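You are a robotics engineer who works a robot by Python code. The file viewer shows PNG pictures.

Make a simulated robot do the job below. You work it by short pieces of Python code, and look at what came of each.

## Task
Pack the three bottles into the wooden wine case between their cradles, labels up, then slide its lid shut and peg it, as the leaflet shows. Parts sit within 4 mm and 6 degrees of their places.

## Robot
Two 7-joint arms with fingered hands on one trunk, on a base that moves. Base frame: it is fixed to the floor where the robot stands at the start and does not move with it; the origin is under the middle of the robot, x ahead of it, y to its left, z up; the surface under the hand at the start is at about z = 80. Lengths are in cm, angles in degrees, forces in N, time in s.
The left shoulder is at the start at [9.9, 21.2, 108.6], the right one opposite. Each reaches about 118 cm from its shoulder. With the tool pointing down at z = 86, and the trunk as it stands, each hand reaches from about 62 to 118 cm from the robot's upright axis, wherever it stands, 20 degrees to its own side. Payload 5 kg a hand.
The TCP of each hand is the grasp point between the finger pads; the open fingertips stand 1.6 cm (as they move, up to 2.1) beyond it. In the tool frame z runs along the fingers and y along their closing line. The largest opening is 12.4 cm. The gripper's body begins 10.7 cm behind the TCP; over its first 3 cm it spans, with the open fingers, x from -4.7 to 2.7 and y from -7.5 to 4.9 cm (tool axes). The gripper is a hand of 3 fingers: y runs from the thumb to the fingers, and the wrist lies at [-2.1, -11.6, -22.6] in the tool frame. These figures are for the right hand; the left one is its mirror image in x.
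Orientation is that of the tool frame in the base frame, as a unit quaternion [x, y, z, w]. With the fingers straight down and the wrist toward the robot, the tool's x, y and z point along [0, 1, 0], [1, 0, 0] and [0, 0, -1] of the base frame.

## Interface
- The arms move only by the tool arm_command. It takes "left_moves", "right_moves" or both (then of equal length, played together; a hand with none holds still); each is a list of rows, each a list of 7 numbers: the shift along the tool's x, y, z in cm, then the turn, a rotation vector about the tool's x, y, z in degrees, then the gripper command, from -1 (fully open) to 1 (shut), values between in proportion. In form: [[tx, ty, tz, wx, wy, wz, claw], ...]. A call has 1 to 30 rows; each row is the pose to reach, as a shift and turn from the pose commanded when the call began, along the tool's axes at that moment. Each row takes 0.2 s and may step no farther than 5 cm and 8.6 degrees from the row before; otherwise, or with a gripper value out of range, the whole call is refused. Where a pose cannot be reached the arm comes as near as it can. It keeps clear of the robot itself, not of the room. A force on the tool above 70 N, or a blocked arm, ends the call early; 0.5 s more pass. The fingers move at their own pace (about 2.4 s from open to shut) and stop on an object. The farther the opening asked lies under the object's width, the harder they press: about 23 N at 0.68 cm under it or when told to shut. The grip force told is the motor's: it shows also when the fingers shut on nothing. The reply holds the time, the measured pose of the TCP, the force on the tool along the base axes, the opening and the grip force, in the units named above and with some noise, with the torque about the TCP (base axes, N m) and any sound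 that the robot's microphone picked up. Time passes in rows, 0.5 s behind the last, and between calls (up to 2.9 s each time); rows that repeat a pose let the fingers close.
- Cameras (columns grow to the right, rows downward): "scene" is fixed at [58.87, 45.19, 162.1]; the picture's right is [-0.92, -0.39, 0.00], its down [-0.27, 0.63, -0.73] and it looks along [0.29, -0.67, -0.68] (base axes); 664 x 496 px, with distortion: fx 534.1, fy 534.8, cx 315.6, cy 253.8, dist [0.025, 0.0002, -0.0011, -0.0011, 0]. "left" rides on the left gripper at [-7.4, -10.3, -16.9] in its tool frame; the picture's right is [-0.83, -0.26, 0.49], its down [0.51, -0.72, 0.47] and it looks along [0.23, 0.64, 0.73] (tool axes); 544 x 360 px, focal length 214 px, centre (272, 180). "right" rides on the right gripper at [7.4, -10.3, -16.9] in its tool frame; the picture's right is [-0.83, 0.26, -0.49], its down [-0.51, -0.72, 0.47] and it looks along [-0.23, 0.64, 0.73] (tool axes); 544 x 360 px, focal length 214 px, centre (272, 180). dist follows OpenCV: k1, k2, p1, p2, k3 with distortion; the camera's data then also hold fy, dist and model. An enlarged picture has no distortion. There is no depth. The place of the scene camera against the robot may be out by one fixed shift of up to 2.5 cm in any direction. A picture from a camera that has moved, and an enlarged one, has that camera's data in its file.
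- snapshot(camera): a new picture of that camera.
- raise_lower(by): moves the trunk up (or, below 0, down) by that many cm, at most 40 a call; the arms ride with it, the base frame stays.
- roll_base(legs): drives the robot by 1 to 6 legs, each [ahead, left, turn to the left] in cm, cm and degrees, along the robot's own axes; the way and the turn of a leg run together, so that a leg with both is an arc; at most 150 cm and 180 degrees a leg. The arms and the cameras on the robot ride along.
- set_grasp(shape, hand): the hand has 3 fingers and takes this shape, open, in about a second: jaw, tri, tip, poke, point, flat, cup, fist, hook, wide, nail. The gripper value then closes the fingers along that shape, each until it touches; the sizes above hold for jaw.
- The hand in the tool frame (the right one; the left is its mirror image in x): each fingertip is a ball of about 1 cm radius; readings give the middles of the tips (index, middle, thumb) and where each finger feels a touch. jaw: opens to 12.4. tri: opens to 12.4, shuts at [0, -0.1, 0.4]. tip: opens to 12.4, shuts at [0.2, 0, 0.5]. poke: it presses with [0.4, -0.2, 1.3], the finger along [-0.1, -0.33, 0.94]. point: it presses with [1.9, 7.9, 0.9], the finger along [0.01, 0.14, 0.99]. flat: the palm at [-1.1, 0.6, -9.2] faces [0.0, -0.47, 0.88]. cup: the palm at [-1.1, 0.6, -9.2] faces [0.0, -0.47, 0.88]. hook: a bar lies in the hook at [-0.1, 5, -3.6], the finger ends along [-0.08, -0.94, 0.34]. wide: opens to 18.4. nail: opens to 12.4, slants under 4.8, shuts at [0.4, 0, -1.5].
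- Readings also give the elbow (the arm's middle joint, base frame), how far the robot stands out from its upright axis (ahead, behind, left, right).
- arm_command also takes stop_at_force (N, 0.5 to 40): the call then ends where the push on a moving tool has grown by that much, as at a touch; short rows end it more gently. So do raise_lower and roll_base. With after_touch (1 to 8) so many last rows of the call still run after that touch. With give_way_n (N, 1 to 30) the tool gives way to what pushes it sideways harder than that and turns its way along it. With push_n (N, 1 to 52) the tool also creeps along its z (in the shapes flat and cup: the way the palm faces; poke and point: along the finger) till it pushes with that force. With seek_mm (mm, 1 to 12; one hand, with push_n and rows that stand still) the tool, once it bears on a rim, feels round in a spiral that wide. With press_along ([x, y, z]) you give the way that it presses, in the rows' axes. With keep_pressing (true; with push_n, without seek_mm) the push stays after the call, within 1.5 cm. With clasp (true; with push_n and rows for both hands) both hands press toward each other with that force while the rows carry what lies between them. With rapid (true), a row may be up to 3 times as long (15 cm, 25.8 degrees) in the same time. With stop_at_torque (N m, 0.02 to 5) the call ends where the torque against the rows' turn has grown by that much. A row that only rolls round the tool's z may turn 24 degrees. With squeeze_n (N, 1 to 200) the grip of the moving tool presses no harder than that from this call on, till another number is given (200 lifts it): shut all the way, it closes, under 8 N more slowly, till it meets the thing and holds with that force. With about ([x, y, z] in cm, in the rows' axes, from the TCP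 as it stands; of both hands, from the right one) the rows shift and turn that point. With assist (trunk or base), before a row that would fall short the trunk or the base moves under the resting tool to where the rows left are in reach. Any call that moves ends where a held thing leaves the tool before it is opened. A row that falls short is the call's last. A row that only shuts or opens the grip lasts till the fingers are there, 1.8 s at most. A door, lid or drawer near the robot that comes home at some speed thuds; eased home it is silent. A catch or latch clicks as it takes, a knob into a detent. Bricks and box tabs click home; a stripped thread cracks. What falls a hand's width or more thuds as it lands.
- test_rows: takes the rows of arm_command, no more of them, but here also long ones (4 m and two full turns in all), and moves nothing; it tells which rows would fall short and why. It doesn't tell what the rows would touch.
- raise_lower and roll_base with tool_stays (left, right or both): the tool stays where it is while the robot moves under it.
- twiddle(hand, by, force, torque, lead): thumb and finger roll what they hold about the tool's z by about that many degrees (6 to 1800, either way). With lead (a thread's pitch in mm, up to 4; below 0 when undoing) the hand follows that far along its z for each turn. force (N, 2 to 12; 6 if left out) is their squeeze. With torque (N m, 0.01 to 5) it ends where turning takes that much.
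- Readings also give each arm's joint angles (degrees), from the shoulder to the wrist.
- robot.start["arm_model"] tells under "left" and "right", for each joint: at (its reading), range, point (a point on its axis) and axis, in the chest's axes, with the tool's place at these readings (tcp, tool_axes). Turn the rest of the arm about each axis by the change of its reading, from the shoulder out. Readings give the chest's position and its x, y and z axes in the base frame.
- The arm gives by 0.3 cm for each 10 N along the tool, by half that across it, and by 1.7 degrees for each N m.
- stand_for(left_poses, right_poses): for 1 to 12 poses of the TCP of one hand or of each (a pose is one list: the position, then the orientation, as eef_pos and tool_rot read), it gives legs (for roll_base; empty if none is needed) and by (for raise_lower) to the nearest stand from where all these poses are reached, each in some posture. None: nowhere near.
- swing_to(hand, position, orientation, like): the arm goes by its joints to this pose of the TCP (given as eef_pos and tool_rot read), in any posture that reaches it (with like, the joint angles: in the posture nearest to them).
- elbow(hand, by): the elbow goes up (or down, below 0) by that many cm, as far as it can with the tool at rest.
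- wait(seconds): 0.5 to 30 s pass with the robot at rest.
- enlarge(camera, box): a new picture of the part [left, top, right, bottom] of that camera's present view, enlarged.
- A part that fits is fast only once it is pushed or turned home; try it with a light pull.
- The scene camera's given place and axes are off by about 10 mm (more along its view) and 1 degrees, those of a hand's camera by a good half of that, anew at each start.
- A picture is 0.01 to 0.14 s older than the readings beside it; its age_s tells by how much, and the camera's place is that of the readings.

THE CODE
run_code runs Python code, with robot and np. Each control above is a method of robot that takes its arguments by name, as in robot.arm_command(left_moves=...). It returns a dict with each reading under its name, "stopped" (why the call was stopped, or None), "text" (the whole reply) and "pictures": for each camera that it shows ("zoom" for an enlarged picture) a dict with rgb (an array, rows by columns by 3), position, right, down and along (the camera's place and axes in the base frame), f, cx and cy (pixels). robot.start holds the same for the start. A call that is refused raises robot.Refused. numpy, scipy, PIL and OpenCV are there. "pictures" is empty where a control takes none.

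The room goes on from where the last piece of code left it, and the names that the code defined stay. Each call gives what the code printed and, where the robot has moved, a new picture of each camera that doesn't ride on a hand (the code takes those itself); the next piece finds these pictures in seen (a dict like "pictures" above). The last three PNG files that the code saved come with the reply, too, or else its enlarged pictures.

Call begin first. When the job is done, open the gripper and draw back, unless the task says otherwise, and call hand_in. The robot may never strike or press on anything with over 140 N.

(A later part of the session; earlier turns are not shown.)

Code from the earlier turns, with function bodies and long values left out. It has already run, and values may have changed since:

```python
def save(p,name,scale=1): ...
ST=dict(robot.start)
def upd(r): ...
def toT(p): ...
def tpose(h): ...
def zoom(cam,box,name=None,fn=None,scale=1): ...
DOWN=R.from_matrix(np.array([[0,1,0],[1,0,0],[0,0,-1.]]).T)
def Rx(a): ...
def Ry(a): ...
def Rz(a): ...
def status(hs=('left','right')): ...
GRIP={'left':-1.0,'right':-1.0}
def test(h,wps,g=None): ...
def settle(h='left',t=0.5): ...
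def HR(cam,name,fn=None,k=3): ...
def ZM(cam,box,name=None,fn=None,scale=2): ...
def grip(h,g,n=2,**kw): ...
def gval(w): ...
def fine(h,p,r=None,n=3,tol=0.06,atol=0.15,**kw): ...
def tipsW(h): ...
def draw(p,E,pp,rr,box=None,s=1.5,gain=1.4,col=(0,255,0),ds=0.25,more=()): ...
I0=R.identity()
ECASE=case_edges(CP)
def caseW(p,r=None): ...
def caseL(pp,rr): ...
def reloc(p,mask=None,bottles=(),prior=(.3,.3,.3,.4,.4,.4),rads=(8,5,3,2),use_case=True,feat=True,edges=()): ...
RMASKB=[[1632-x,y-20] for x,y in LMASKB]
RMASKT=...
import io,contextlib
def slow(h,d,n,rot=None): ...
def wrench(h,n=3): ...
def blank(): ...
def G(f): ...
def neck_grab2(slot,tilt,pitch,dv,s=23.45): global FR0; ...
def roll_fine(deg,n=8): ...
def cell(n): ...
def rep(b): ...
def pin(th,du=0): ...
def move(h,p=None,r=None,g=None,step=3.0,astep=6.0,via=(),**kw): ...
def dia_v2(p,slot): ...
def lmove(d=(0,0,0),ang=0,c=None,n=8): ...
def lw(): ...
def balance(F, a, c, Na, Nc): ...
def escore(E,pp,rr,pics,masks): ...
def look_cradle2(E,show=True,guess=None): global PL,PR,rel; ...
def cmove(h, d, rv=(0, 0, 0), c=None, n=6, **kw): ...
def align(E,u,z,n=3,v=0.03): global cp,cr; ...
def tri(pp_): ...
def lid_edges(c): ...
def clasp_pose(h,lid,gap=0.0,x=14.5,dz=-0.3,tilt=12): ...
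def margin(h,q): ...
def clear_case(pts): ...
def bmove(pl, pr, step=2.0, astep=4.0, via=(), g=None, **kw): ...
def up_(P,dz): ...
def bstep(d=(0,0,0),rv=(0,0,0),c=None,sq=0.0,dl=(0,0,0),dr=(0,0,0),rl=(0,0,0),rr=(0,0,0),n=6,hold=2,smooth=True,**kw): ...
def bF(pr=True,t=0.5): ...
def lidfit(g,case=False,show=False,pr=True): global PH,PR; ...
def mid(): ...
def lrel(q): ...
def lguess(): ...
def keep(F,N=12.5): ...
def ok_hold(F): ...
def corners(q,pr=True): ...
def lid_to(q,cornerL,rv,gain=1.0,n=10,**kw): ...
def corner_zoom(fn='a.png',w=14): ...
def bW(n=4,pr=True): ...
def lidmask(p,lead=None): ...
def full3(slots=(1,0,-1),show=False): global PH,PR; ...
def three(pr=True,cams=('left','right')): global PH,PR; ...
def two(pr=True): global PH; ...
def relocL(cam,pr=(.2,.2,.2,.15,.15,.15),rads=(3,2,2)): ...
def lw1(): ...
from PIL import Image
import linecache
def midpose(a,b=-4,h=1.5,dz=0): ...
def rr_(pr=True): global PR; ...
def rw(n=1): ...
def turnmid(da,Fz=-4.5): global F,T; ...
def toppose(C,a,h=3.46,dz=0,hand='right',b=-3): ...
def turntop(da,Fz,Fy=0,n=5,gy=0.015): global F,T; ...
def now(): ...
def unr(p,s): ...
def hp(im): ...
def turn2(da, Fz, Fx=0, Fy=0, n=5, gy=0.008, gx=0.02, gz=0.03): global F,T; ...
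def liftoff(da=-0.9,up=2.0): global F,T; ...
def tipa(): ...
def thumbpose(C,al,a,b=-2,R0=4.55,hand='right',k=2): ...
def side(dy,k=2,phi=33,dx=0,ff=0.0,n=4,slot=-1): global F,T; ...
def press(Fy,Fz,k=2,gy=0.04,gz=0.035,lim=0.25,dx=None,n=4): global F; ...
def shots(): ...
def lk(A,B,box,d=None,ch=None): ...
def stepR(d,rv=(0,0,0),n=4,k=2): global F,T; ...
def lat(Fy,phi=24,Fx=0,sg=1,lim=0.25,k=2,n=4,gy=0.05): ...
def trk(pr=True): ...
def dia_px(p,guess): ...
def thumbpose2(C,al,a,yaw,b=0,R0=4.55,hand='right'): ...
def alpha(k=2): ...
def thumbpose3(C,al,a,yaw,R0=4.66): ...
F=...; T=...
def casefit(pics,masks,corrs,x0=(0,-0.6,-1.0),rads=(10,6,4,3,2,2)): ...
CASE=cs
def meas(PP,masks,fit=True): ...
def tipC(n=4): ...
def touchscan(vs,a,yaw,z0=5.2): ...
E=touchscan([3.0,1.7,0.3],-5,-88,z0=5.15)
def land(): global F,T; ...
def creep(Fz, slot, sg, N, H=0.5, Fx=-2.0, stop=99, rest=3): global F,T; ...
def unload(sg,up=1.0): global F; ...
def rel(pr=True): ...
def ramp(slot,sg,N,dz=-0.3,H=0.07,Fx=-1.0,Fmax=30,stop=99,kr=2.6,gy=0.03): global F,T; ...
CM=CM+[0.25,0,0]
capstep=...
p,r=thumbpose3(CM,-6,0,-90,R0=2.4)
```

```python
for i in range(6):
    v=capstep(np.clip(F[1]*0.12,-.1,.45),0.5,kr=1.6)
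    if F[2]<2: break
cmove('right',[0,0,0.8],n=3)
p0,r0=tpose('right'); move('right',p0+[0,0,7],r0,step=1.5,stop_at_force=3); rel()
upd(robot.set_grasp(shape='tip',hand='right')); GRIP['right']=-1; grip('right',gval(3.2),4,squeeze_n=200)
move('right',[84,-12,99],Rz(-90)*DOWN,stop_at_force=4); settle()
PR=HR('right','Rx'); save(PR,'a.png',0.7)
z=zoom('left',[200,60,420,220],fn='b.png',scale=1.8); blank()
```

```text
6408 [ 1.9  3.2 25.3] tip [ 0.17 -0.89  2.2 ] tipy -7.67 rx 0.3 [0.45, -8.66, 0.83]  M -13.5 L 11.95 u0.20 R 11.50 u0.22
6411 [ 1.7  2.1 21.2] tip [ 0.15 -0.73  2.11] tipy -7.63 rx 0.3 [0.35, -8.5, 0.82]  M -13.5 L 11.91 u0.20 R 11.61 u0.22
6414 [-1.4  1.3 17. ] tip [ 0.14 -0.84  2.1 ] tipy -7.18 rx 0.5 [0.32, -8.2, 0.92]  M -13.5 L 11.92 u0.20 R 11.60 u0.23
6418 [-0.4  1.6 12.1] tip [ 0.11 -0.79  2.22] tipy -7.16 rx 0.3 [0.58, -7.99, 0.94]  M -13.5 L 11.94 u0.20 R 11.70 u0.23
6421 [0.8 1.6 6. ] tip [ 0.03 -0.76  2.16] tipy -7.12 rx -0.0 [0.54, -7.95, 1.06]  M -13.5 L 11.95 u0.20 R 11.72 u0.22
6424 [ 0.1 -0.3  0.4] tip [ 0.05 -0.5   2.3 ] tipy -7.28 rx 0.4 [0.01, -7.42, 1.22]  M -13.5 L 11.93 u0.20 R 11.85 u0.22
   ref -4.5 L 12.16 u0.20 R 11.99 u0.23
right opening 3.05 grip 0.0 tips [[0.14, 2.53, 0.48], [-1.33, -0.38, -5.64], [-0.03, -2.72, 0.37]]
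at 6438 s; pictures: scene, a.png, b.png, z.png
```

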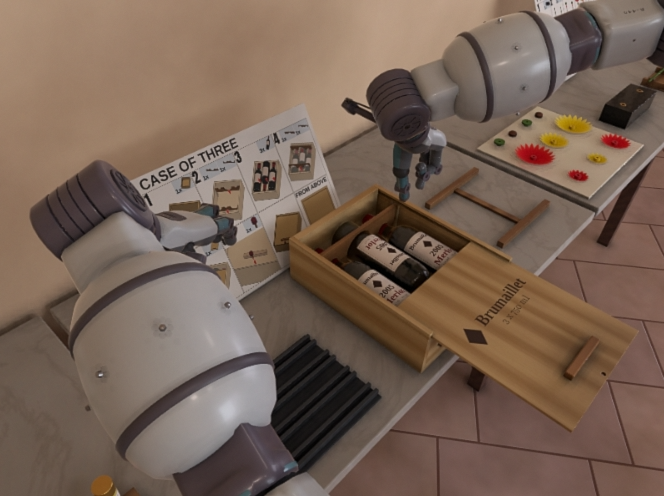

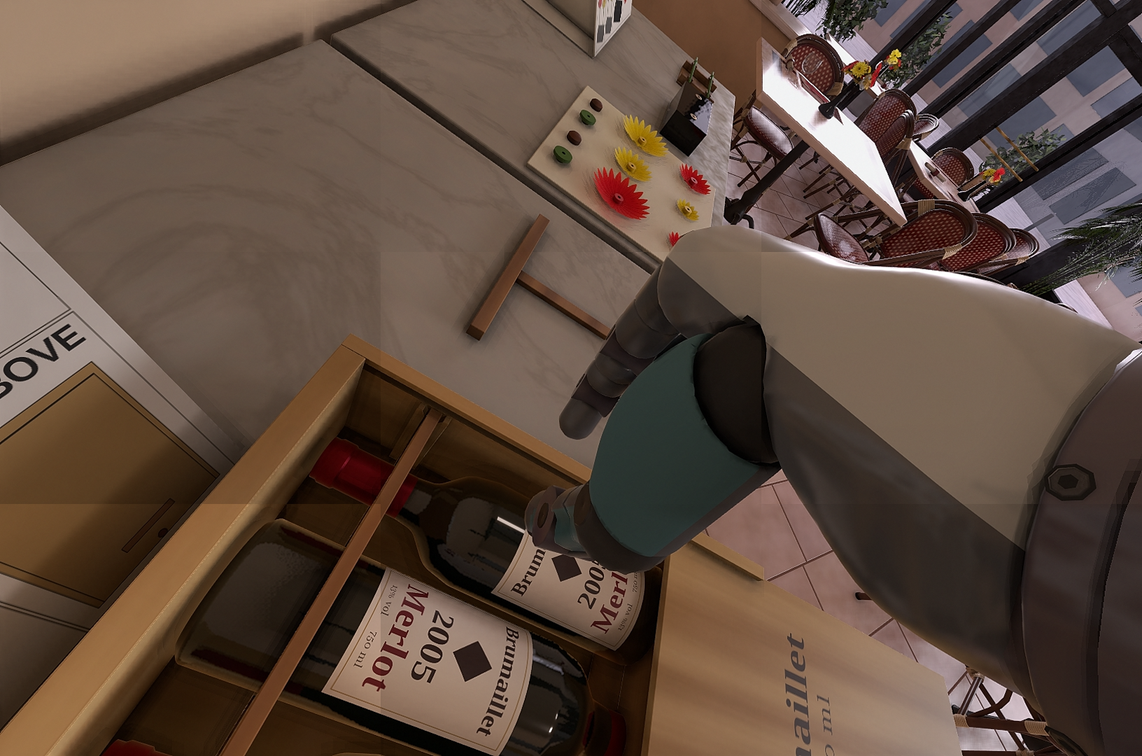

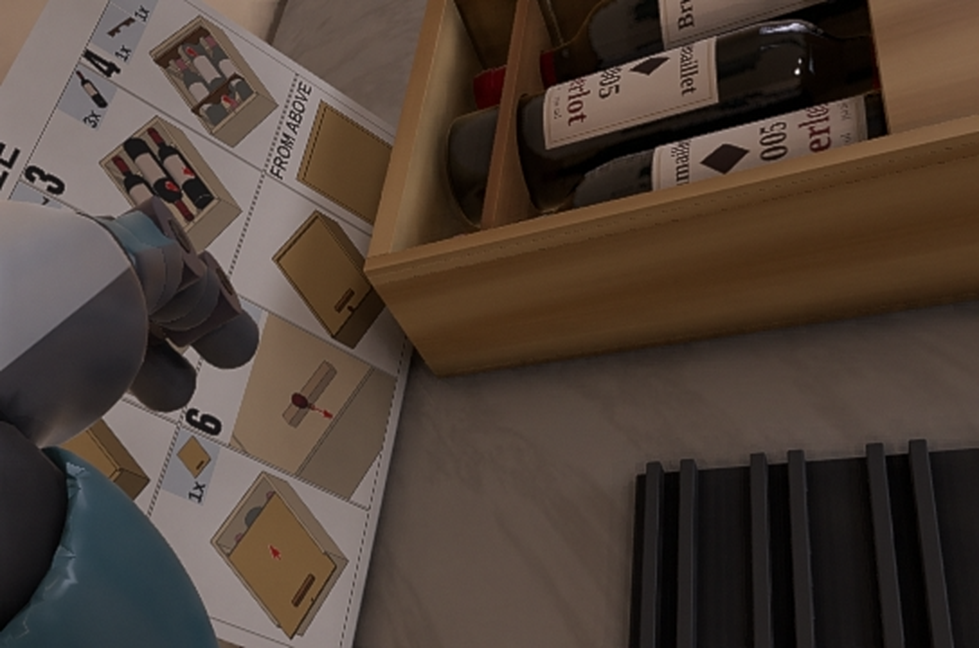

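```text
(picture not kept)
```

```python
q=dict(PR)
with contextlib.redirect_stdout(io.StringIO()): q=reloc(q,[RMASKB,RMASKT,lidmask(q)],rads=(12,8,5,3,2),feat=False,prior=(.4,.4,.3,.15,.15,.15))
print('true-reading',(q['tool_true'][0]-q['tool'][0]).round(2),(q['tool_true'][1]*q['tool'][1].inv()).as_rotvec(degrees=True).round(2)); draw(q,ECASE,*CASE,s=0.8).save('b.png')
print('cap centre by touch',caseL(CM,I0)[0].round(2))
CN=caseW([8.35,-7.95,4.97])+[-0.08,0.1,0.2]; CM=CN
def neckpose(C,a,b,yaw,h=0.0,out=0.0):
    r=Rx(a)*Ry(b)*Rz(yaw)*DOWN; return C+r.apply([0,0,-(h+out)])-r.apply([0.06,-0.1,0.43]),r
p,r=neckpose(CN,-12,-8,-90); test('right',[neckpose(CN,-12,-8,-90,out=8),(p,r),neckpose(CN,0,-8,-90)])
move('right',*neckpose(CN,-12,-8,-90,out=8),step=1.5,stop_at_force=3); WR0=wrench('right',2)
res=move('right',*neckpose(CN,-12,-8,-90,out=3),step=0.6,stop_at_force=1.5); rw()
z=zoom('right',[60,170,330,350],fn='a.png',scale=1.8); blank()
```

```text
true-reading [-0.22 -0.17 -0.13] [-0.09  0.17  0.13]
cap centre by touch [13.67 -7.9   5.17]
every row is in reach
right fingertips at the last pose, as now bent (base frame): [[76.4, -45.8, 85.1], [75.4, -42.3, 91.0], [78.2, -40.9, 85.1]]
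   F [-0.1  0.   0. ] T about axis 3.4 p [ 87.39 -11.25  88.55] rx -12.3 open 3.05 0.1 None
at 6446 s; pictures: scene, b.png, a.png, z.png
```

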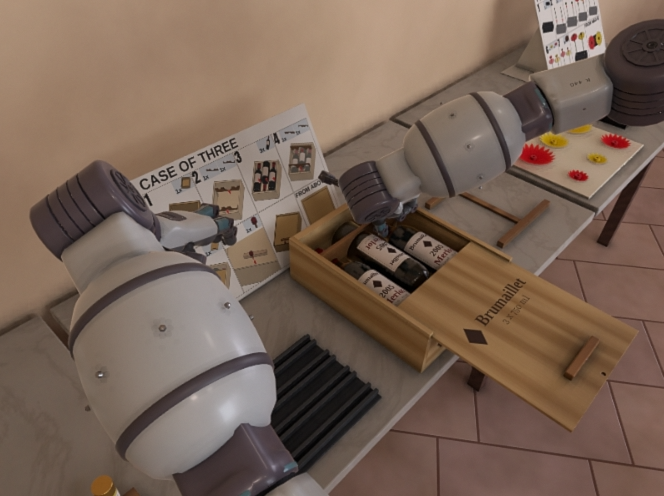

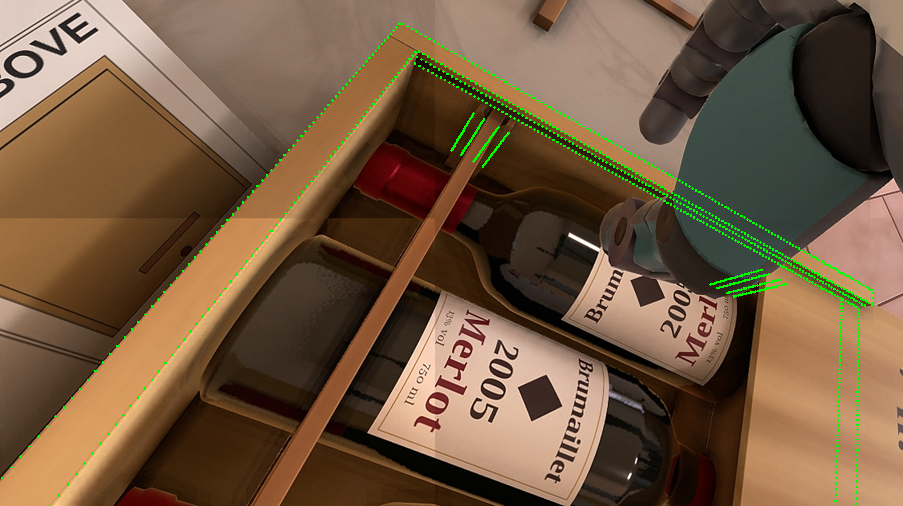

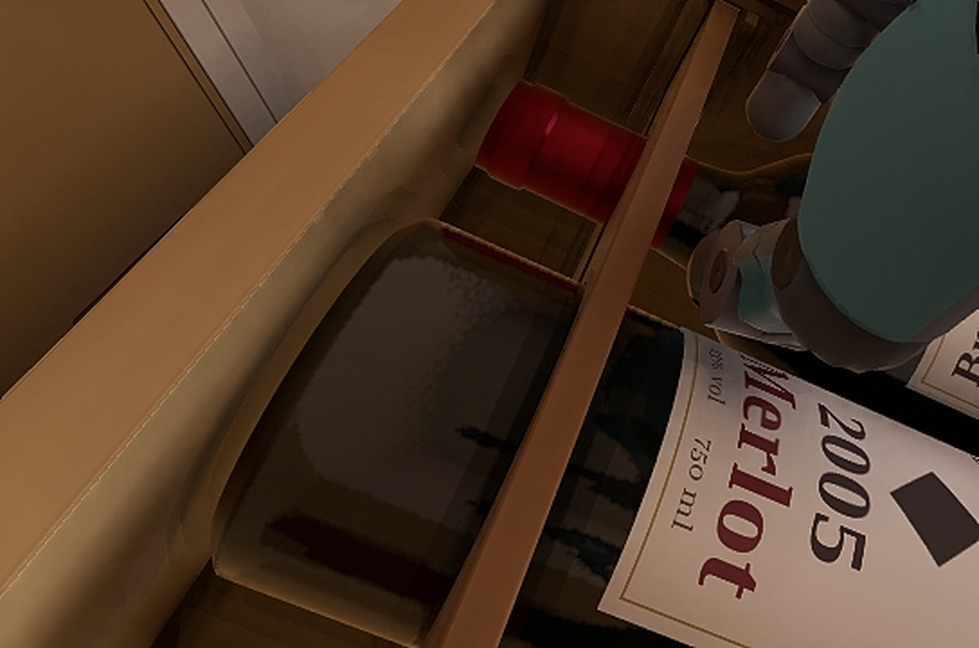

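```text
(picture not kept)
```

```python
CN=caseW([8.35,-8.0,4.97])+[0.2,0.15,0.17]; CM=CN
def nrep():
    global F,T
    w=wrench('right',1); F=w[0]-WR0[0]; p,r=tpose('right'); T=(w[1]-WR0[1]+np.cross(p-CM,F))[0]; tc=ST['right_touch'] or [None]*3; t=np.array(ST['right_fingertips']); m=p+r.apply((t[0]+t[2])/2)-CM
    print('%.0f'%ST['time_s'],'F',F.round(1),'T %.0f'%T,'mid',m.round(2),'rx %.1f'%np.degrees(np.arcsin(r.apply([0,0,1])[1])),'op',ST['right_opening'],ST['right_grip_force'],tc)
for out in (2.4,1.9,1.4,1.0,0.7,0.4,0.15):
    res=move('right',*neckpose(CN,-12,-8,-90,out=out),step=0.25,stop_at_force=3); nrep()
    if np.linalg.norm(F)>2.5: break
z=zoom('right',[60,170,330,350],fn='a.png',scale=1.8); blank()
```

```text
6448 F [-0.   0.  -0.3] T 0 mid [-0.37  0.58  2.47] rx -11.9 op 3.05 0.1 [None, None, None]
6450 F [-0.   0.1  0.1] T -1 mid [-0.14  0.42  1.72] rx -11.5 op 3.05 0.1 [None, None, None]
6452 F [ 0.4 -1.1  1.9] T 18 mid [-0.32  0.2   1.57] rx -11.7 op 3.21 0.0 [None, None, [-0.13, -4.83, -1.37]]
  >> stopped in row 4 (right hand): the force on the tool changed by as much as was asked; the commanded pose now lies on the row's line, as far along as the tool got
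STOPPED: stopped in row 4 (right hand): the force on the tool changed by as much as was asked; the commanded pose now lies on the row's line, as far along as the tool got
6454 F [-0.5 -3.2  2.1] T 23 mid [-0.29  0.08  1.47] rx -12.1 op 3.24 0.0 [None, None, [-0.09, -4.83, -1.35]]
at 6454 s; pictures: scene, a.png, z.png
```

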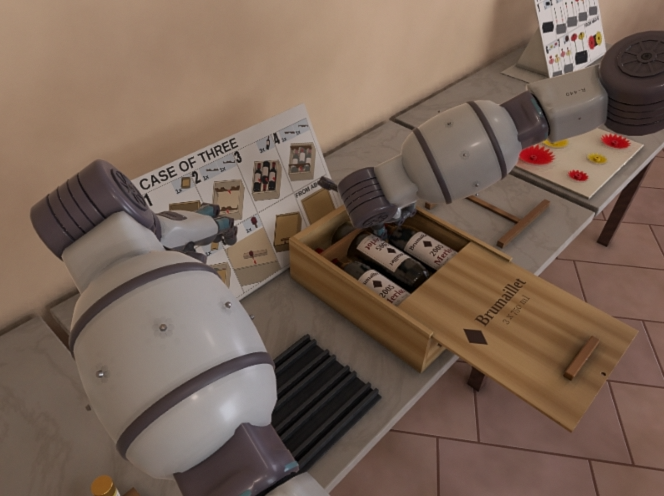

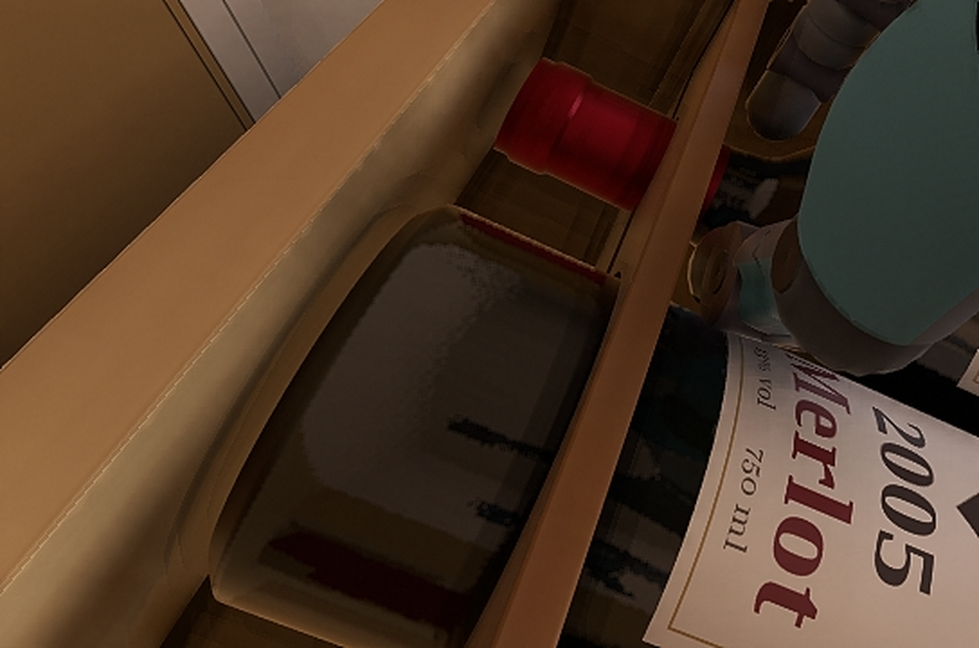

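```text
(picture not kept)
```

```python
grip('right',gval(2.8),2)
for a,out in ((-9,1.6),(-6,1.5),(-5,1.2),(-5,0.9),(-5,0.6),(-5,0.3)):
    res=move('right',*neckpose(CN+[0,-0.05,0],a,-8,-90,out=out),step=0.2,astep=1.5,stop_at_force=4); nrep()
    if np.linalg.norm(F)>3.5: break
blank()
```

```text
right opening 2.76 grip 0.1 tips [[0.15, 2.41, 0.49], [-1.33, -0.38, -5.64], [0.0, -2.61, 0.38]] 
6457 F [-0.7  2.2 -0.2] T -15 mid [-0.27  0.24  1.52] rx -9.2 op 2.69 0.1 [None, [-1.14, 4.73, -3.61], None]
  >> stopped in row 4 (right hand): the force on the tool changed by as much as was asked; the commanded pose now lies on the row's line, as far along as the tool got
STOPPED: stopped in row 4 (right hand): the force on the tool changed by as much as was asked; the commanded pose now lies on the row's line, as far along as the tool got
6459 F [-1.3  5.1  0. ] T -31 mid [-0.18  0.41  1.67] rx -7.3 op 2.75 0.1 [None, [-1.5, 5.01, -3.62], None]
at 6459 s; pictures: scene, z.png
```

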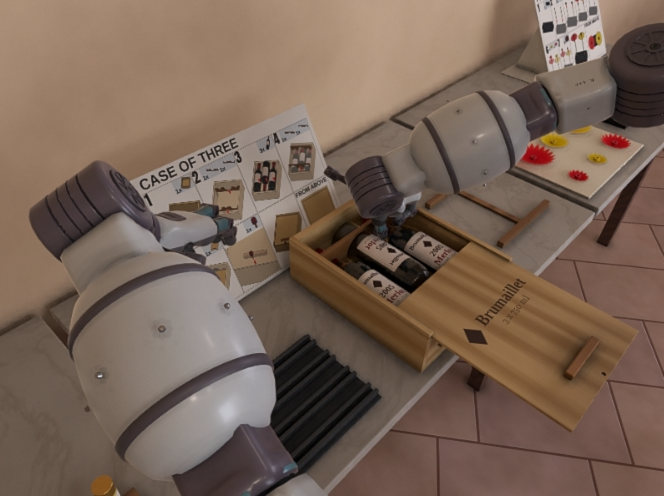

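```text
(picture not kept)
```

```python
move('right',*neckpose(CN,-11,-8,-90,out=2.2),step=0.3,astep=2); move('right',*neckpose(CN,-11,-8,-90,out=8),step=1.2,stop_at_force=4)
move('right',[82,-4,99],Rz(-90)*DOWN,stop_at_force=4); rel()
upd(robot.set_grasp(shape='wide',hand='right')); GRIP['right']=-1; grip('right',-1,3,squeeze_n=200)
FW=np.array([-0.4,10.23,-1.86])
def fingpose(C,v,z,a,yaw):
    r=Rx(a)*Ry(3.5*(1 if yaw<0 else -1))*Rz(yaw)*DOWN; return C+[0,v,z]-r.apply(FW),r
def fpos(n=3):
    E=[]
    for i in range(n): upd(robot.wait(seconds=0.5)); E.append(tipsW('right')[:2].mean(0)-CM)
    return np.mean(E,0)
CM=caseW([1.7,-7.97,4.95])+[0.15,0.15,0.17]
p,r=fingpose(CM,-1.6,4.85,7,-90); print([caseL(p+r.apply(t),I0)[0].round(2) for t in ST['right_fingertips']])
move('right',p+[0,0.6,3.5],r,step=1.5,stop_at_force=3); WR0=wrench('right',2); res=move('right',p,r,step=0.5,stop_at_force=1.5); print(fpos().round(2),ST['right_touch'])
for i in range(14):
    slow('right',[0,-0.1,-0.04],2); tc=ST['right_touch']
    if tc and any(tc): break
print(i,fpos().round(2),ST['right_touch']); rw(2); p0,r0=tpose('right'); print([None if t is None else (p0+r0.apply(t)-CM).round(2) for t in ST['right_touch'] or []])
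z=zoom('scene',[345,175,505,315],fn='a.png',scale=1.3); blank()
```

```text
ref -4.1 L 11.81 u0.20 R 11.90 u0.22
right opening 18.32 grip 0.2 tips [[0.94, 10.09, -1.84], [-1.53, 10.26, -1.81], [0.0, -10.32, -1.88]] 
[array([ 3.18, -9.27,  9.89]), array([ 0.72, -9.45,  9.99]), array([ 2.27, 10.98, 12.47])]
[-0.02 -1.47  4.62] None
11 [ 0.08 -2.38  4.1 ] [None, [-1.61, 11.73, -3.83], None]
   F [-0.5  2.5 -0.4] T about axis -14.7 p [81.94 -3.9  88.54] rx 7.3 open 18.33 0.1 [None, [-1.59, 11.81, -3.8], None]
[None, array([-0.96, -4.25,  5.88]), None]
at 6491 s; pictures: scene, a.png, z.png
```

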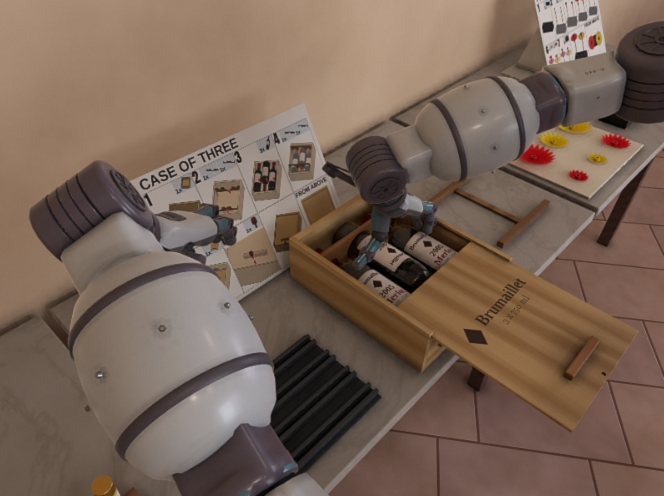

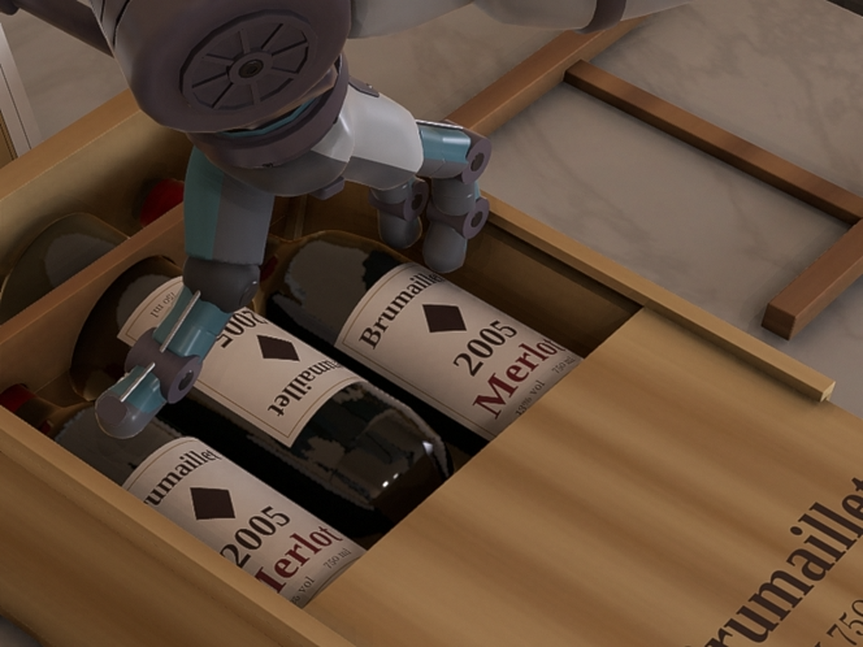

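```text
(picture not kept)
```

```python
import inspect, time
cmove('right',[0,0.5,0.5],n=4)
print(fpos()); 
w=wrench('right',4); print('base',w[0],w[1],'old',WR0[0],WR0[1]); WR0=w
print(ST['right_fingertips'],ST['right_touch'])
rel()
pic=robot.snapshot(camera='scene')
```

```text
[ 0.04 -2.08  4.8 ]
base [-0.06  0.06  0.08] [-0.09  0.23  0.5 ] old [ 0.16  0.14 -0.  ] [ 1.76 -0.38 -1.5 ]
[[0.94, 10.09, -1.84], [-1.68, 10.14, -1.82], [-0.04, -10.34, -2.01]] None
   ref -4.3 L 11.99 u0.20 R 12.12 u0.22
at 6496 s; pictures: scene, 11140_zoom.png
```

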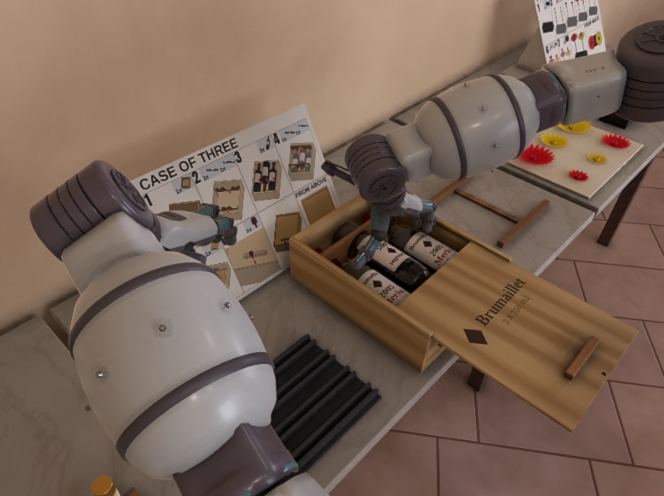

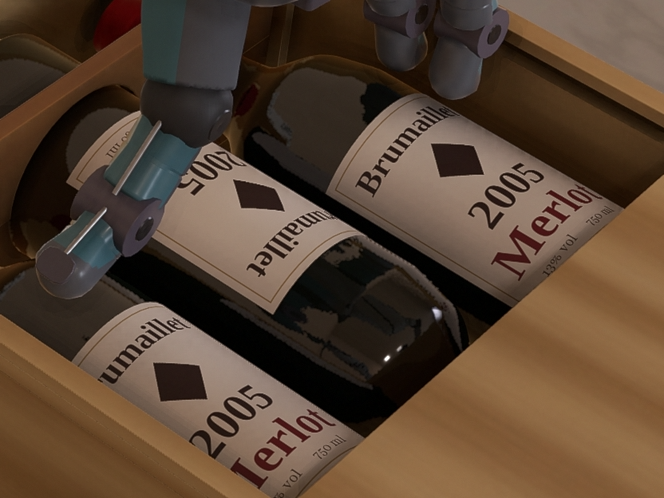

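```python
def fstate(k=0):
    global F,T,E,V_
    w=wrench('right',1); F=w[0]-WR0[0]; p,r=tpose('right'); T=(w[1]-WR0[1]+np.cross(p-CM,F))[0]; E=tipsW('right')[:2].mean(0)-CM
    V_=rel(False); tc=ST['right_touch'] or [None]*3
    print('%.0f'%ST['time_s'],F.round(1),'T %.0f'%T,'E',E[1:].round(2),'al %.0f'%np.degrees(np.arctan2(E[1],E[2])),'rx %.1f'%np.degrees(np.arcsin(r.apply([0,0,1])[1])),'ty %.2f %.2f'%(ST['right_fingertips'][0][1],ST['right_fingertips'][1][1]),[None if t is None else t[1:] for t in tc],' '.join('%s %.2f'%('RML'[s+1],V_[s]) for s in (1,-1) if s in V_))
def fstep(d,rv=(0,0,0),n=3):
    cmove('right',d,rv,c=tipsW('right')[:2].mean(0),n=n); fstate()
cmove('right',[0,0.18,0],n=3); print(fpos())
for i in range(8):
    slow('right',[0,0,-0.15],2); F=toT(ST['right_force'])-WR0[0]
    if F[2]>1.3: break
fstate()
for i in range(3): fstep([0,0,-0.25])
blank()
```

```text
[-0.07 -1.84  4.78]
6506 [ 0.  -0.4  2.7] T -3 E [-2.06  3.68] al -29 rx 6.8 ty 10.13 10.23 [[9.96, -1.15], [10.58, -0.83], None] L 11.60 R 11.64
6507 [-0.7 -0.4  3.6] T -13 E [-1.98  3.67] al -28 rx 6.5 ty 10.06 10.19 [[9.89, -1.14], [10.55, -0.8], None] L 11.60 R 11.25
6509 [-0.5 -1.8  6.8] T -10 E [-2.    3.71] al -28 rx 6.0 ty 10.06 10.15 [[9.89, -1.07], [10.71, -0.82], None] L 11.58 R 10.37
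6511 [-1.2 -3.2  9. ] T -11 E [-2.07  3.83] al -28 rx 5.5 ty 10.06 10.15 [[9.9, -1.06], [10.68, -0.86], None] L 11.48 R 9.85
at 6511 s; pictures: scene, z.png
```

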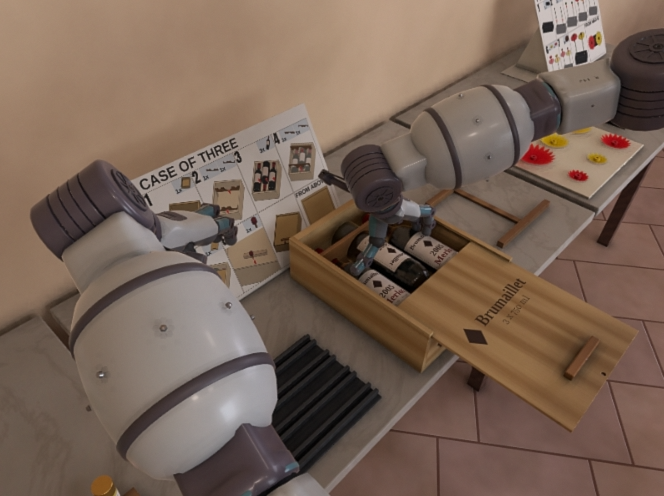

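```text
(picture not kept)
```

```python
def framp(N,sg=-1,dz=-0.25,H=0.08,Fmax=28,stopv=2.5,slot=-1,kr=1.5,Fx=-0.5):
    for i in range(N):
        Fp=F[2]
        fstep([np.clip((F[0]-Fx)*0.04,-.1,.1),np.clip((F[1]-sg*H*F[2])*0.04,-.15,.15),dz],(sg*dz*kr,0,0))
        if slot not in V_ or -sg*V_[slot]<stopv or F[2]>Fmax or F[2]<Fp-3: break
for i in range(2): fstep([0,np.clip((F[1]+0.08*F[2])*0.04,-.15,.15),0])
framp(3)
blank()
```

```text
6512 [-0.5 -1.7  9.6] T -23 E [-2.23  3.79] al -31 rx 5.5 ty 10.13 10.29 [[9.95, -1.13], [10.62, -0.82], None] L 11.47 R 8.71
6514 [-0.6 -2.   9. ] T -20 E [-2.2   3.76] al -30 rx 5.5 ty 10.10 10.24 [[9.95, -1.06], [10.59, -0.8], None] L 11.47 R 8.59
6516 [-0.7 -1.8 12.4] T -27 E [-1.98  3.7 ] al -28 rx 5.3 ty 10.09 10.17 [[9.96, -1.11], [10.64, -0.78], None] L 11.48 R 7.42
6518 [ 1.  -1.5 14.7] T -26 E [-2.2  3.6] al -31 rx 5.6 ty 10.04 10.23 [[9.9, -1.24], [10.58, -0.84], None] L 11.46 R 7.15
6519 [ 0.5 -3.3 15.7] T -24 E [-2.28  3.39] al -34 rx 5.6 ty 10.04 10.26 [[9.94, -1.17], [10.54, -0.93], None] L 11.40 R 6.98
at 6519 s; pictures: scene, z.png
```

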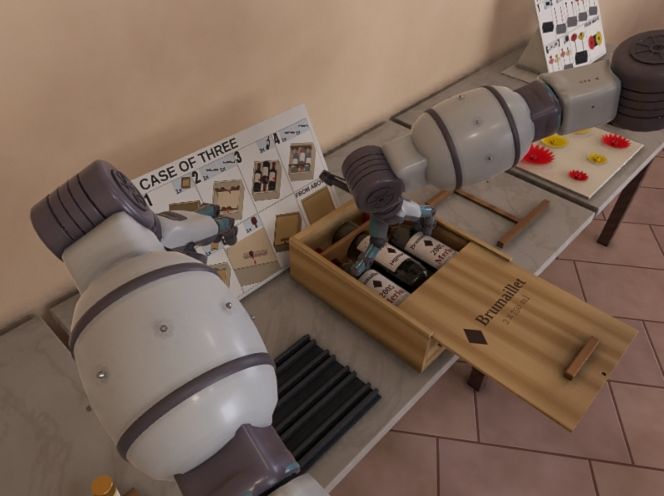

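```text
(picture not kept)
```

```python
framp(3,dz=-0.22,H=0.08,Fmax=24,stopv=4)
print(fpos(3), ST['right_touch'])
z=ZM('scene',[370,170,470,270]); 
```

```text
6521 [-1.2 -3.8 16.1] T -35 E [-2.39  3.5 ] al -34 rx 5.4 ty 10.10 10.24 [[9.86, -1.3], [10.36, -0.98], None] L 11.40 R 6.77
6523 [ 0.5 -4.1 19.3] T -46 E [-2.43  3.47] al -35 rx 5.3 ty 10.15 10.15 [[9.9, -1.22], [10.37, -0.88], None] L 11.37 R 6.78
6525 [-1.6 -1.9 20.4] T -67 E [-2.52  3.32] al -37 rx 5.1 ty 10.04 10.15 [[9.88, -1.19], [10.42, -0.9], None] L 11.38 R 6.62
[-0.04 -2.59  3.25] [[0.9, 9.85, -1.26], [-1.32, 10.21, -0.92], None]
at 6526 s; pictures: scene, 11187_zoom.png, 11190_zoom.png, 11194_zoom.png
```

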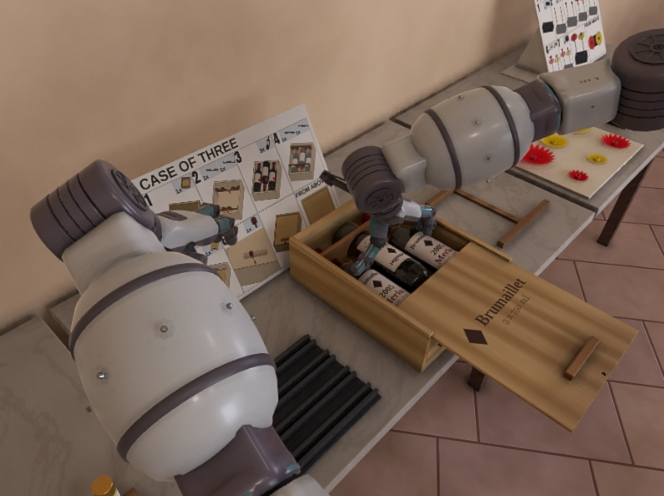

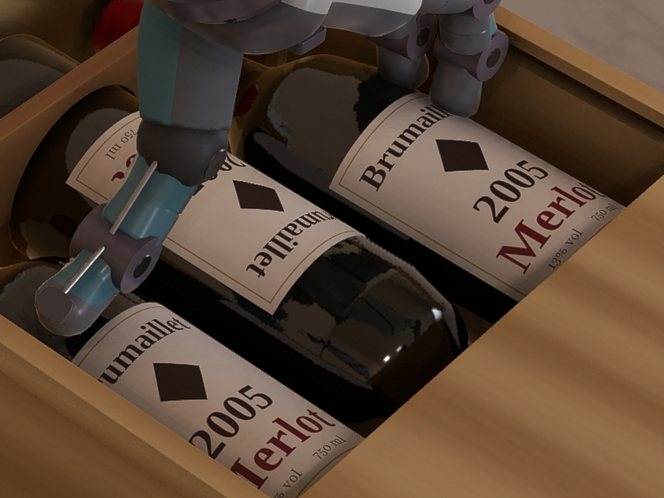

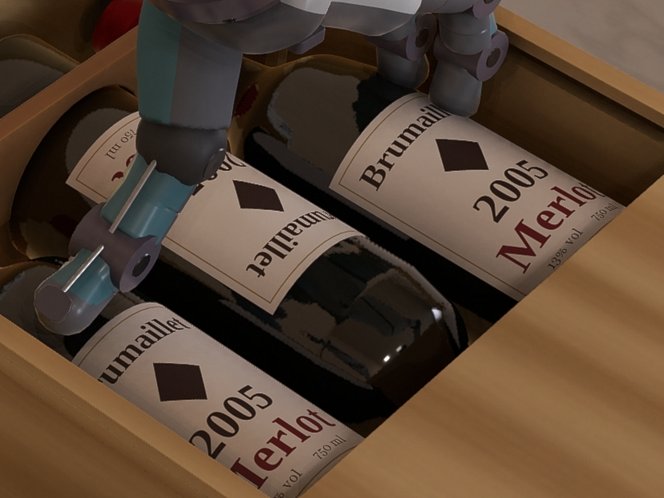

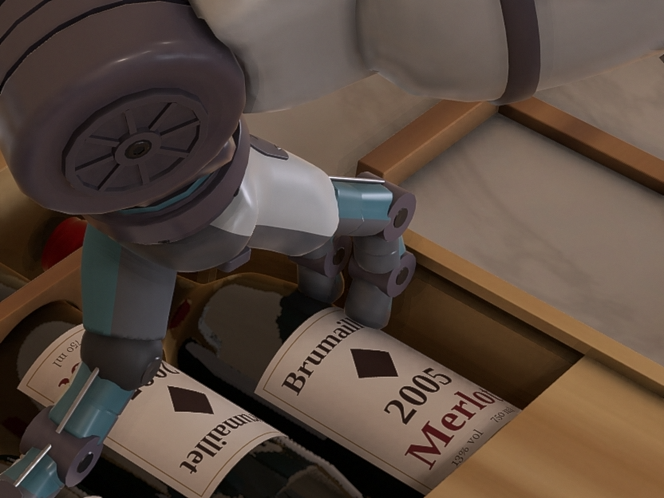

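```python
fstep([0,0.1,0.6],(-0.5,0,0),n=4); fstep([0,0.25,0.7],(-0.5,0,0),n=4)
cmove('right',[0,0.6,2.0],n=5); fstate()
blank()
```

```text
6528 [-1.3 -3.4 14.7] T -44 E [-2.58  3.45] al -37 rx 5.9 ty 10.16 10.07 [[9.89, -1.16], [10.3, -0.88], None] L 11.35 R 7.45
6530 [-0.9 -5.3  7.6] T -9 E [-2.47  3.47] al -35 rx 6.9 ty 10.16 10.07 [[9.97, -1.11], [10.39, -0.86], None] L 11.31 R 10.48
6532 [-0.1 -0.1 -0.5] T -5 E [-1.63  5.02] al -18 rx 8.4 ty 10.04 10.25 [None, None, None] L 11.80 R 10.82
at 6532 s; pictures: scene, z.png
```

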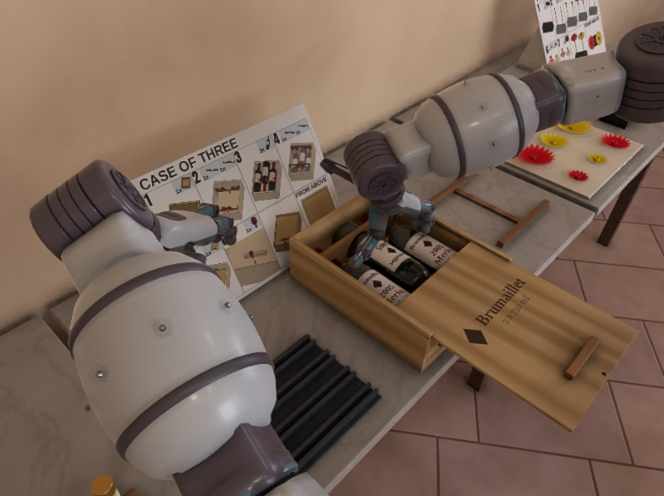

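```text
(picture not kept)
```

```python
import re
ks=sorted(int(k[4:]) for k in linecache.cache if re.fullmatch(r'code\d+',k))
print(ks[0],ks[-1],len(ks))
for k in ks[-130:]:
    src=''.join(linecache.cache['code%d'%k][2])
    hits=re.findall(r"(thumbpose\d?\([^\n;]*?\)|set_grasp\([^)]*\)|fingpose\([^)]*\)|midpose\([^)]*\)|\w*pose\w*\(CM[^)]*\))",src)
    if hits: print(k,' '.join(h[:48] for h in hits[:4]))
```

```text
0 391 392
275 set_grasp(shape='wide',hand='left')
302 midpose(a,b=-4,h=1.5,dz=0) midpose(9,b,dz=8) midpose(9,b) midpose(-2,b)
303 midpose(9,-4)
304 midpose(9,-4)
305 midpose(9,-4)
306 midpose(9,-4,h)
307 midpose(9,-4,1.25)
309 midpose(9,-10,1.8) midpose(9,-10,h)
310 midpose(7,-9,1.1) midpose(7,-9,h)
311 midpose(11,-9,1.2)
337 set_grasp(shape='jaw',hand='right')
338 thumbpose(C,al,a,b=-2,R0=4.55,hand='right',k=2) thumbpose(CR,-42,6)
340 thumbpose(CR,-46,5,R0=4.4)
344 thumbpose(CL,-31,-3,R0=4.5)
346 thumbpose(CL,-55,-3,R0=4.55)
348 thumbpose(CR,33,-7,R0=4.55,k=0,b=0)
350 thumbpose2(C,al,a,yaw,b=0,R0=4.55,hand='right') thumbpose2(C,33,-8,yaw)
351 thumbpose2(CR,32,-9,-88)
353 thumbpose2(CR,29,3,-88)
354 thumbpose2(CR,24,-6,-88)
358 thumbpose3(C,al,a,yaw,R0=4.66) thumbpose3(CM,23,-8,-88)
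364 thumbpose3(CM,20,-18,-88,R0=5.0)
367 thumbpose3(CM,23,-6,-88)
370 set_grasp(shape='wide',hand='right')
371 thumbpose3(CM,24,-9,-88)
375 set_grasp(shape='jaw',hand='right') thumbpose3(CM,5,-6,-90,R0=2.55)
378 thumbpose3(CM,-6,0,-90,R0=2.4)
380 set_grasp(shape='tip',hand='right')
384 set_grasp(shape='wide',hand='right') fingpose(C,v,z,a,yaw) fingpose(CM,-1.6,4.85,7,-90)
at 6532 s; pictures: none, as the robot has not moved
```

```python
p0,r0=tpose('right'); move('right',p0+[0,0,12],r0,step=2,stop_at_force=4)
move('right',[80,-18,104],Rz(0)*DOWN,via=[([80,-16,104],Rz(-45)*DOWN)],astep=8,stop_at_force=5); status('right')
for sh in ('tri','jaw','tip'):
    upd(robot.set_grasp(shape=sh,hand='right')); GRIP['right']=-1
    print(sh,ST['right_fingertips']); grip('right',1,3,squeeze_n=200); print(ST['right_touch'])
    z=ZM('right',[150,90,390,250]); Image.fromarray(z['rgb']).save(sh+'.png')
```

```text
right p [ 80.1  -17.9  104.05] rv/DOWN [-0.13 -0.19 -0.  ] F [ 0.17  0.39 -0.4 ] T [0.02 0.03 0.01] open 18.41 grip 0.0
    q [127.5, 43.6, -114.2, 107.1, 59.9, -59.7, 75.3] elbow [ 43.91 -55.49 138.45]
tri [[1.17, 7.41, 0.26], [-1.3, 7.38, 0.41], [-0.01, -7.37, 0.27]]
right opening 0.01 grip 22.5 tips [[1.25, 0.38, 0.4], [-1.44, 0.38, 0.51], [-0.04, -0.53, 0.19]] 
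None
jaw [[0.96, 6.48, 0.61], [-1.49, 6.74, 0.64], [-0.07, -6.69, 0.39]]
right opening 0.0 grip 23.2 tips [[0.59, 0.61, 0.57], [-1.65, 0.17, 0.12], [-0.23, -0.66, 0.26]] 
None
tip [[0.1, 6.83, 0.39], [-1.21, -0.63, -5.33], [-0.06, -6.7, 0.47]]
right opening 7.61 grip 0.1 tips [[0.01, 5.86, 0.45], [-1.38, -0.39, -5.57], [-0.04, -3.27, 0.34]] 
None
at 6565 s; pictures: scene, tri.png, jaw.png, tip.png
```

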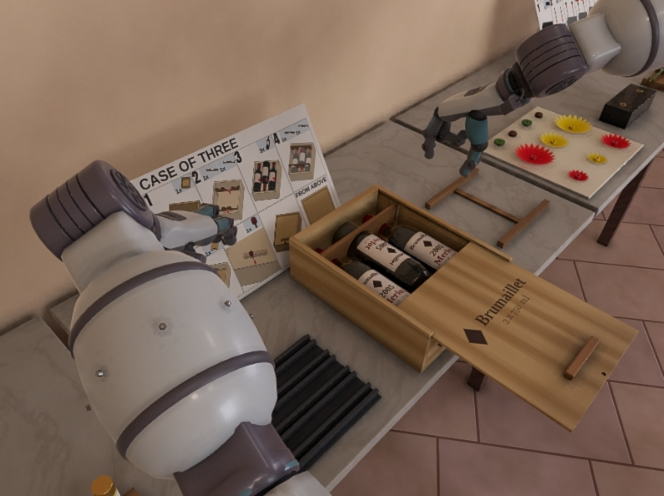

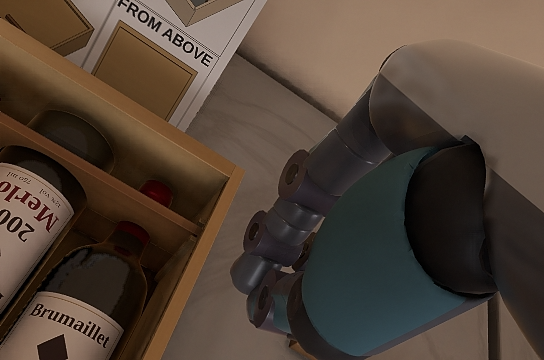

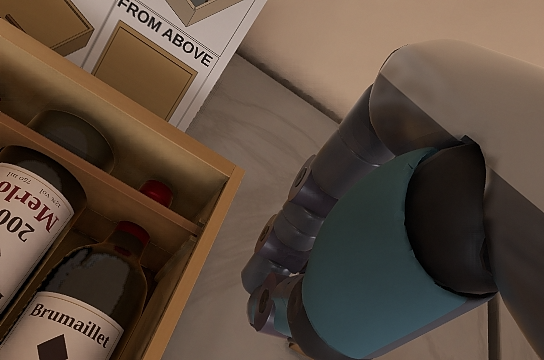

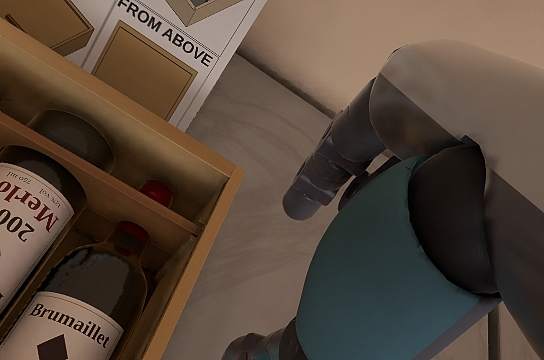

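```python
upd(robot.set_grasp(shape='tri',hand='right')); GRIP['right']=-1; grip('right',1,3,squeeze_n=200); grip('right',1,4)
TP=np.array(ST['right_fingertips'],float)
CM=caseW([5.8,0.1,4.95])+[0.15,0.15,0.0]
def sidepose(C,al,a,k,R0=4.55,b=0,yaw=0):
    r=Rx(a)*Ry(b)*Rz(yaw)*DOWN; return C+R0*np.array([0,np.sin(np.radians(al)),np.cos(np.radians(al))])-r.apply(TP[k]),r
p,r=sidepose(CM,21,45,1); print(p,[caseL(p+r.apply(t),I0)[0].round(2) for t in TP])
test('right',[(p+[0,0,9],r),(p,r),(p+[0,0.8,-1.2],r)])
move('right',p+[0,0,9],r,step=2,astep=6,stop_at_force=4); status('right')
move('right',p+[0,0,2.5],r,step=1,stop_at_force=3); fine('right',p+[0,0,1.0],r); WR0=wrench('right',4); trk()
z=ZM('scene',[320,170,460,275])
```

```text
right opening 3.5 grip 0.0 tips [[1.21, 6.5, 0.53], [-1.37, 0.59, 0.5], [0.11, -1.62, 0.37]] 
right opening 1.96 grip 0.1 tips [[1.18, 5.99, 0.49], [-1.2, 0.62, 0.56], [-0.02, -0.84, 0.38]] 
[84.99 -1.7  90.34] [array([11.32,  3.51, 10.93]), array([5.95, 1.88, 9.2 ]), array([ 4.49,  2.59, 10.16])]
every row is in reach
right fingertips at the last pose, as now bent (base frame): [[84.1, -33.0, 89.7], [78.9, -32.7, 88.0], [77.9, -31.5, 88.9]]
right p [84.88 -1.57 99.37] rv/DOWN [45.08  0.22  0.4 ] F [-0.28  0.43 -0.6 ] T [-0.02  0.    0.02] open 0.0 grip 22.7
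    q [106.5, 40.1, -101.5, 95.4, 56.7, -23.0, 92.0] elbow [ 46.56 -52.92 124.96]
  L 7.9t u0.20 |M -13.2 u0.51 |R 6.9 u0.23
at 6592 s; pictures: scene, 11230_zoom.png, 11231_zoom.png
```

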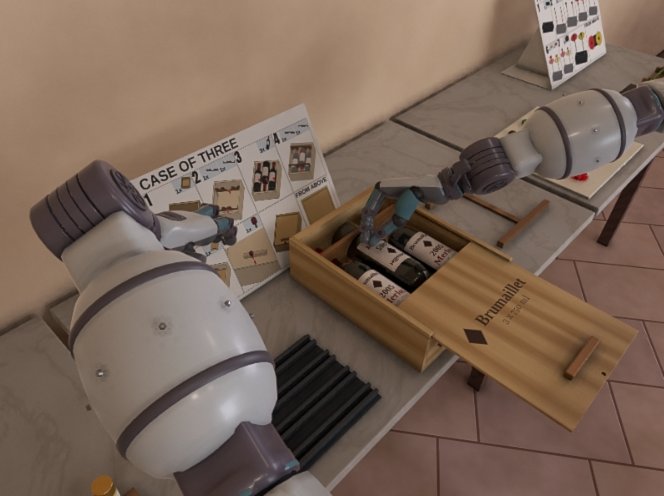

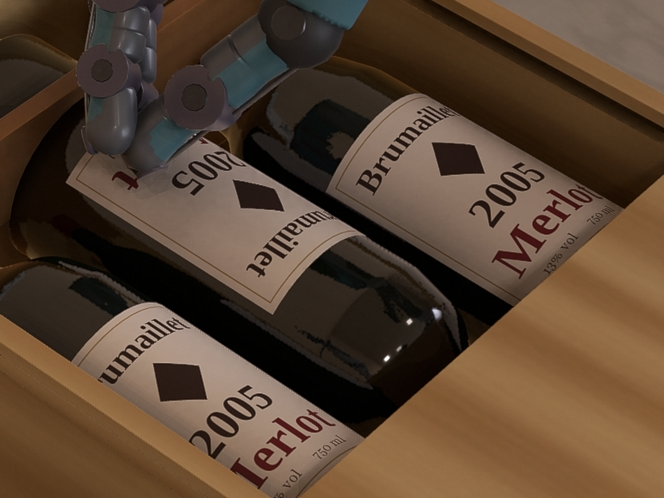

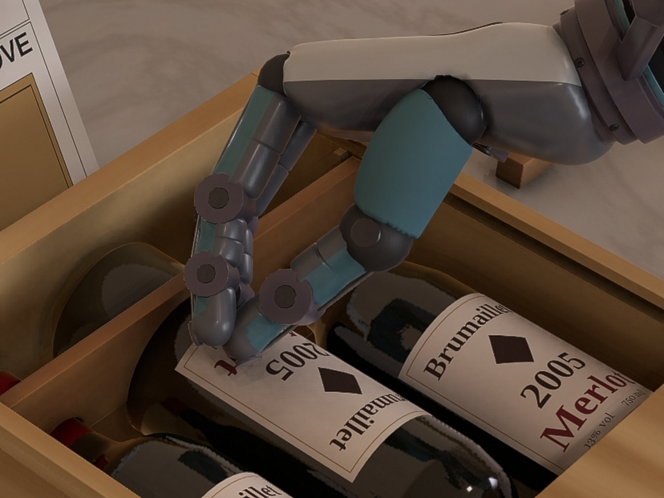

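```python
TP=np.array(ST['right_fingertips'],float); print(TP)
HND='right'; KK=1
def rollM():
    o=trk(False); return (o[0][1]-o[-1][1]+10.6) if 0 in o and -1 in o else np.nan
ROLL=rollM
def sstate():
    global F,T,E,RV,AL
    w=wrench(HND,1); F=w[0]-WR0[0]; p,r=tpose(HND); T=(w[1]-WR0[1]+np.cross(p-CM,F))[0]; E=tipsW(HND)[KK]-CM
    RV=ROLL(); tc=ST[HND+'_touch'] or [None]*3; tp=np.array(ST[HND+'_fingertips']); AL=np.degrees(np.arctan2(E[1],E[2]))
    s=''
    for k,t in enumerate(tc):
        if t is not None:
            c=p+r.apply(t)-CM; s+=' c%d(al %.0f r %.2f d%s)'%(k,np.degrees(np.arctan2(c[1],c[2])),np.hypot(c[1],c[2]),(np.array(t)-tp[k]).round(1))
    print('%.0f'%ST['time_s'],F.round(1),'T %.0f'%T,'E',E[1:].round(2),'al %.0f'%AL,'rx %.1f'%np.degrees(np.arcsin(r.apply([0,0,1])[1])),'tx %.2f'%tp[KK][0],s,'ROLL %.2f'%RV)
def sstep(d,rv=(0,0,0),n=3):
    cmove(HND,d,rv,c=tipsW(HND)[KK],n=n); sstate()
def sland(N=12):
    global F
    for i in range(N):
        slow(HND,[0,0,-0.15],2); F=toT(ST[HND+'_force'])-WR0[0]
        if F[2]>1.3: break
    sstate()
p,r=sidepose(CM,21,45,1); fine('right',p+[0,0,0.5],r,n=2)
sland()
for i in range(3): sstep([0,np.clip((F[1]-0.05*F[2])*0.02,-.1,.1),-0.12])
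blank()
```

```text
[[ 1.27  0.79  0.39]
 [-1.26  0.44  0.47]
 [ 0.09 -0.24  0.26]]
6597 [0.7 0.6 4.5] T 6 E [1.37 4.17] al 18 rx 44.7 tx -1.26  ROLL -9.04
6598 [1.8 1.3 5.9] T 11 E [1.35 4.17] al 18 rx 44.7 tx -1.26  ROLL -9.12
6600 [1.1 0.5 6.7] T 14 E [1.53 4.27] al 20 rx 44.7 tx -1.26  ROLL -8.64
6601 [0.7 0.9 8.4] T 14 E [1.47 4.37] al 19 rx 44.9 tx -1.25  ROLL -8.06
at 6601 s; pictures: scene, z.png
```

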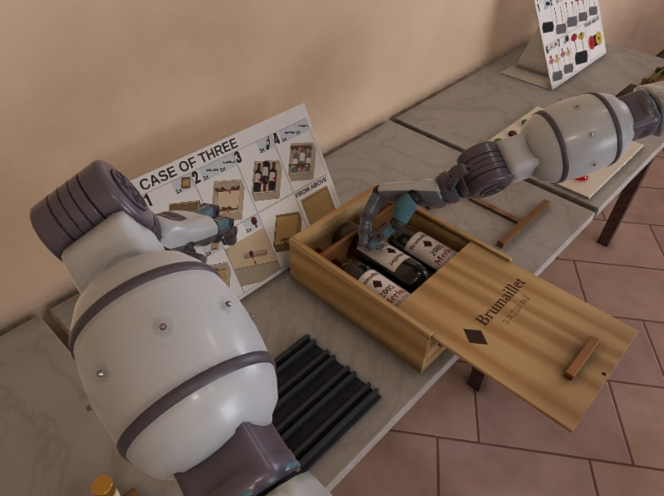

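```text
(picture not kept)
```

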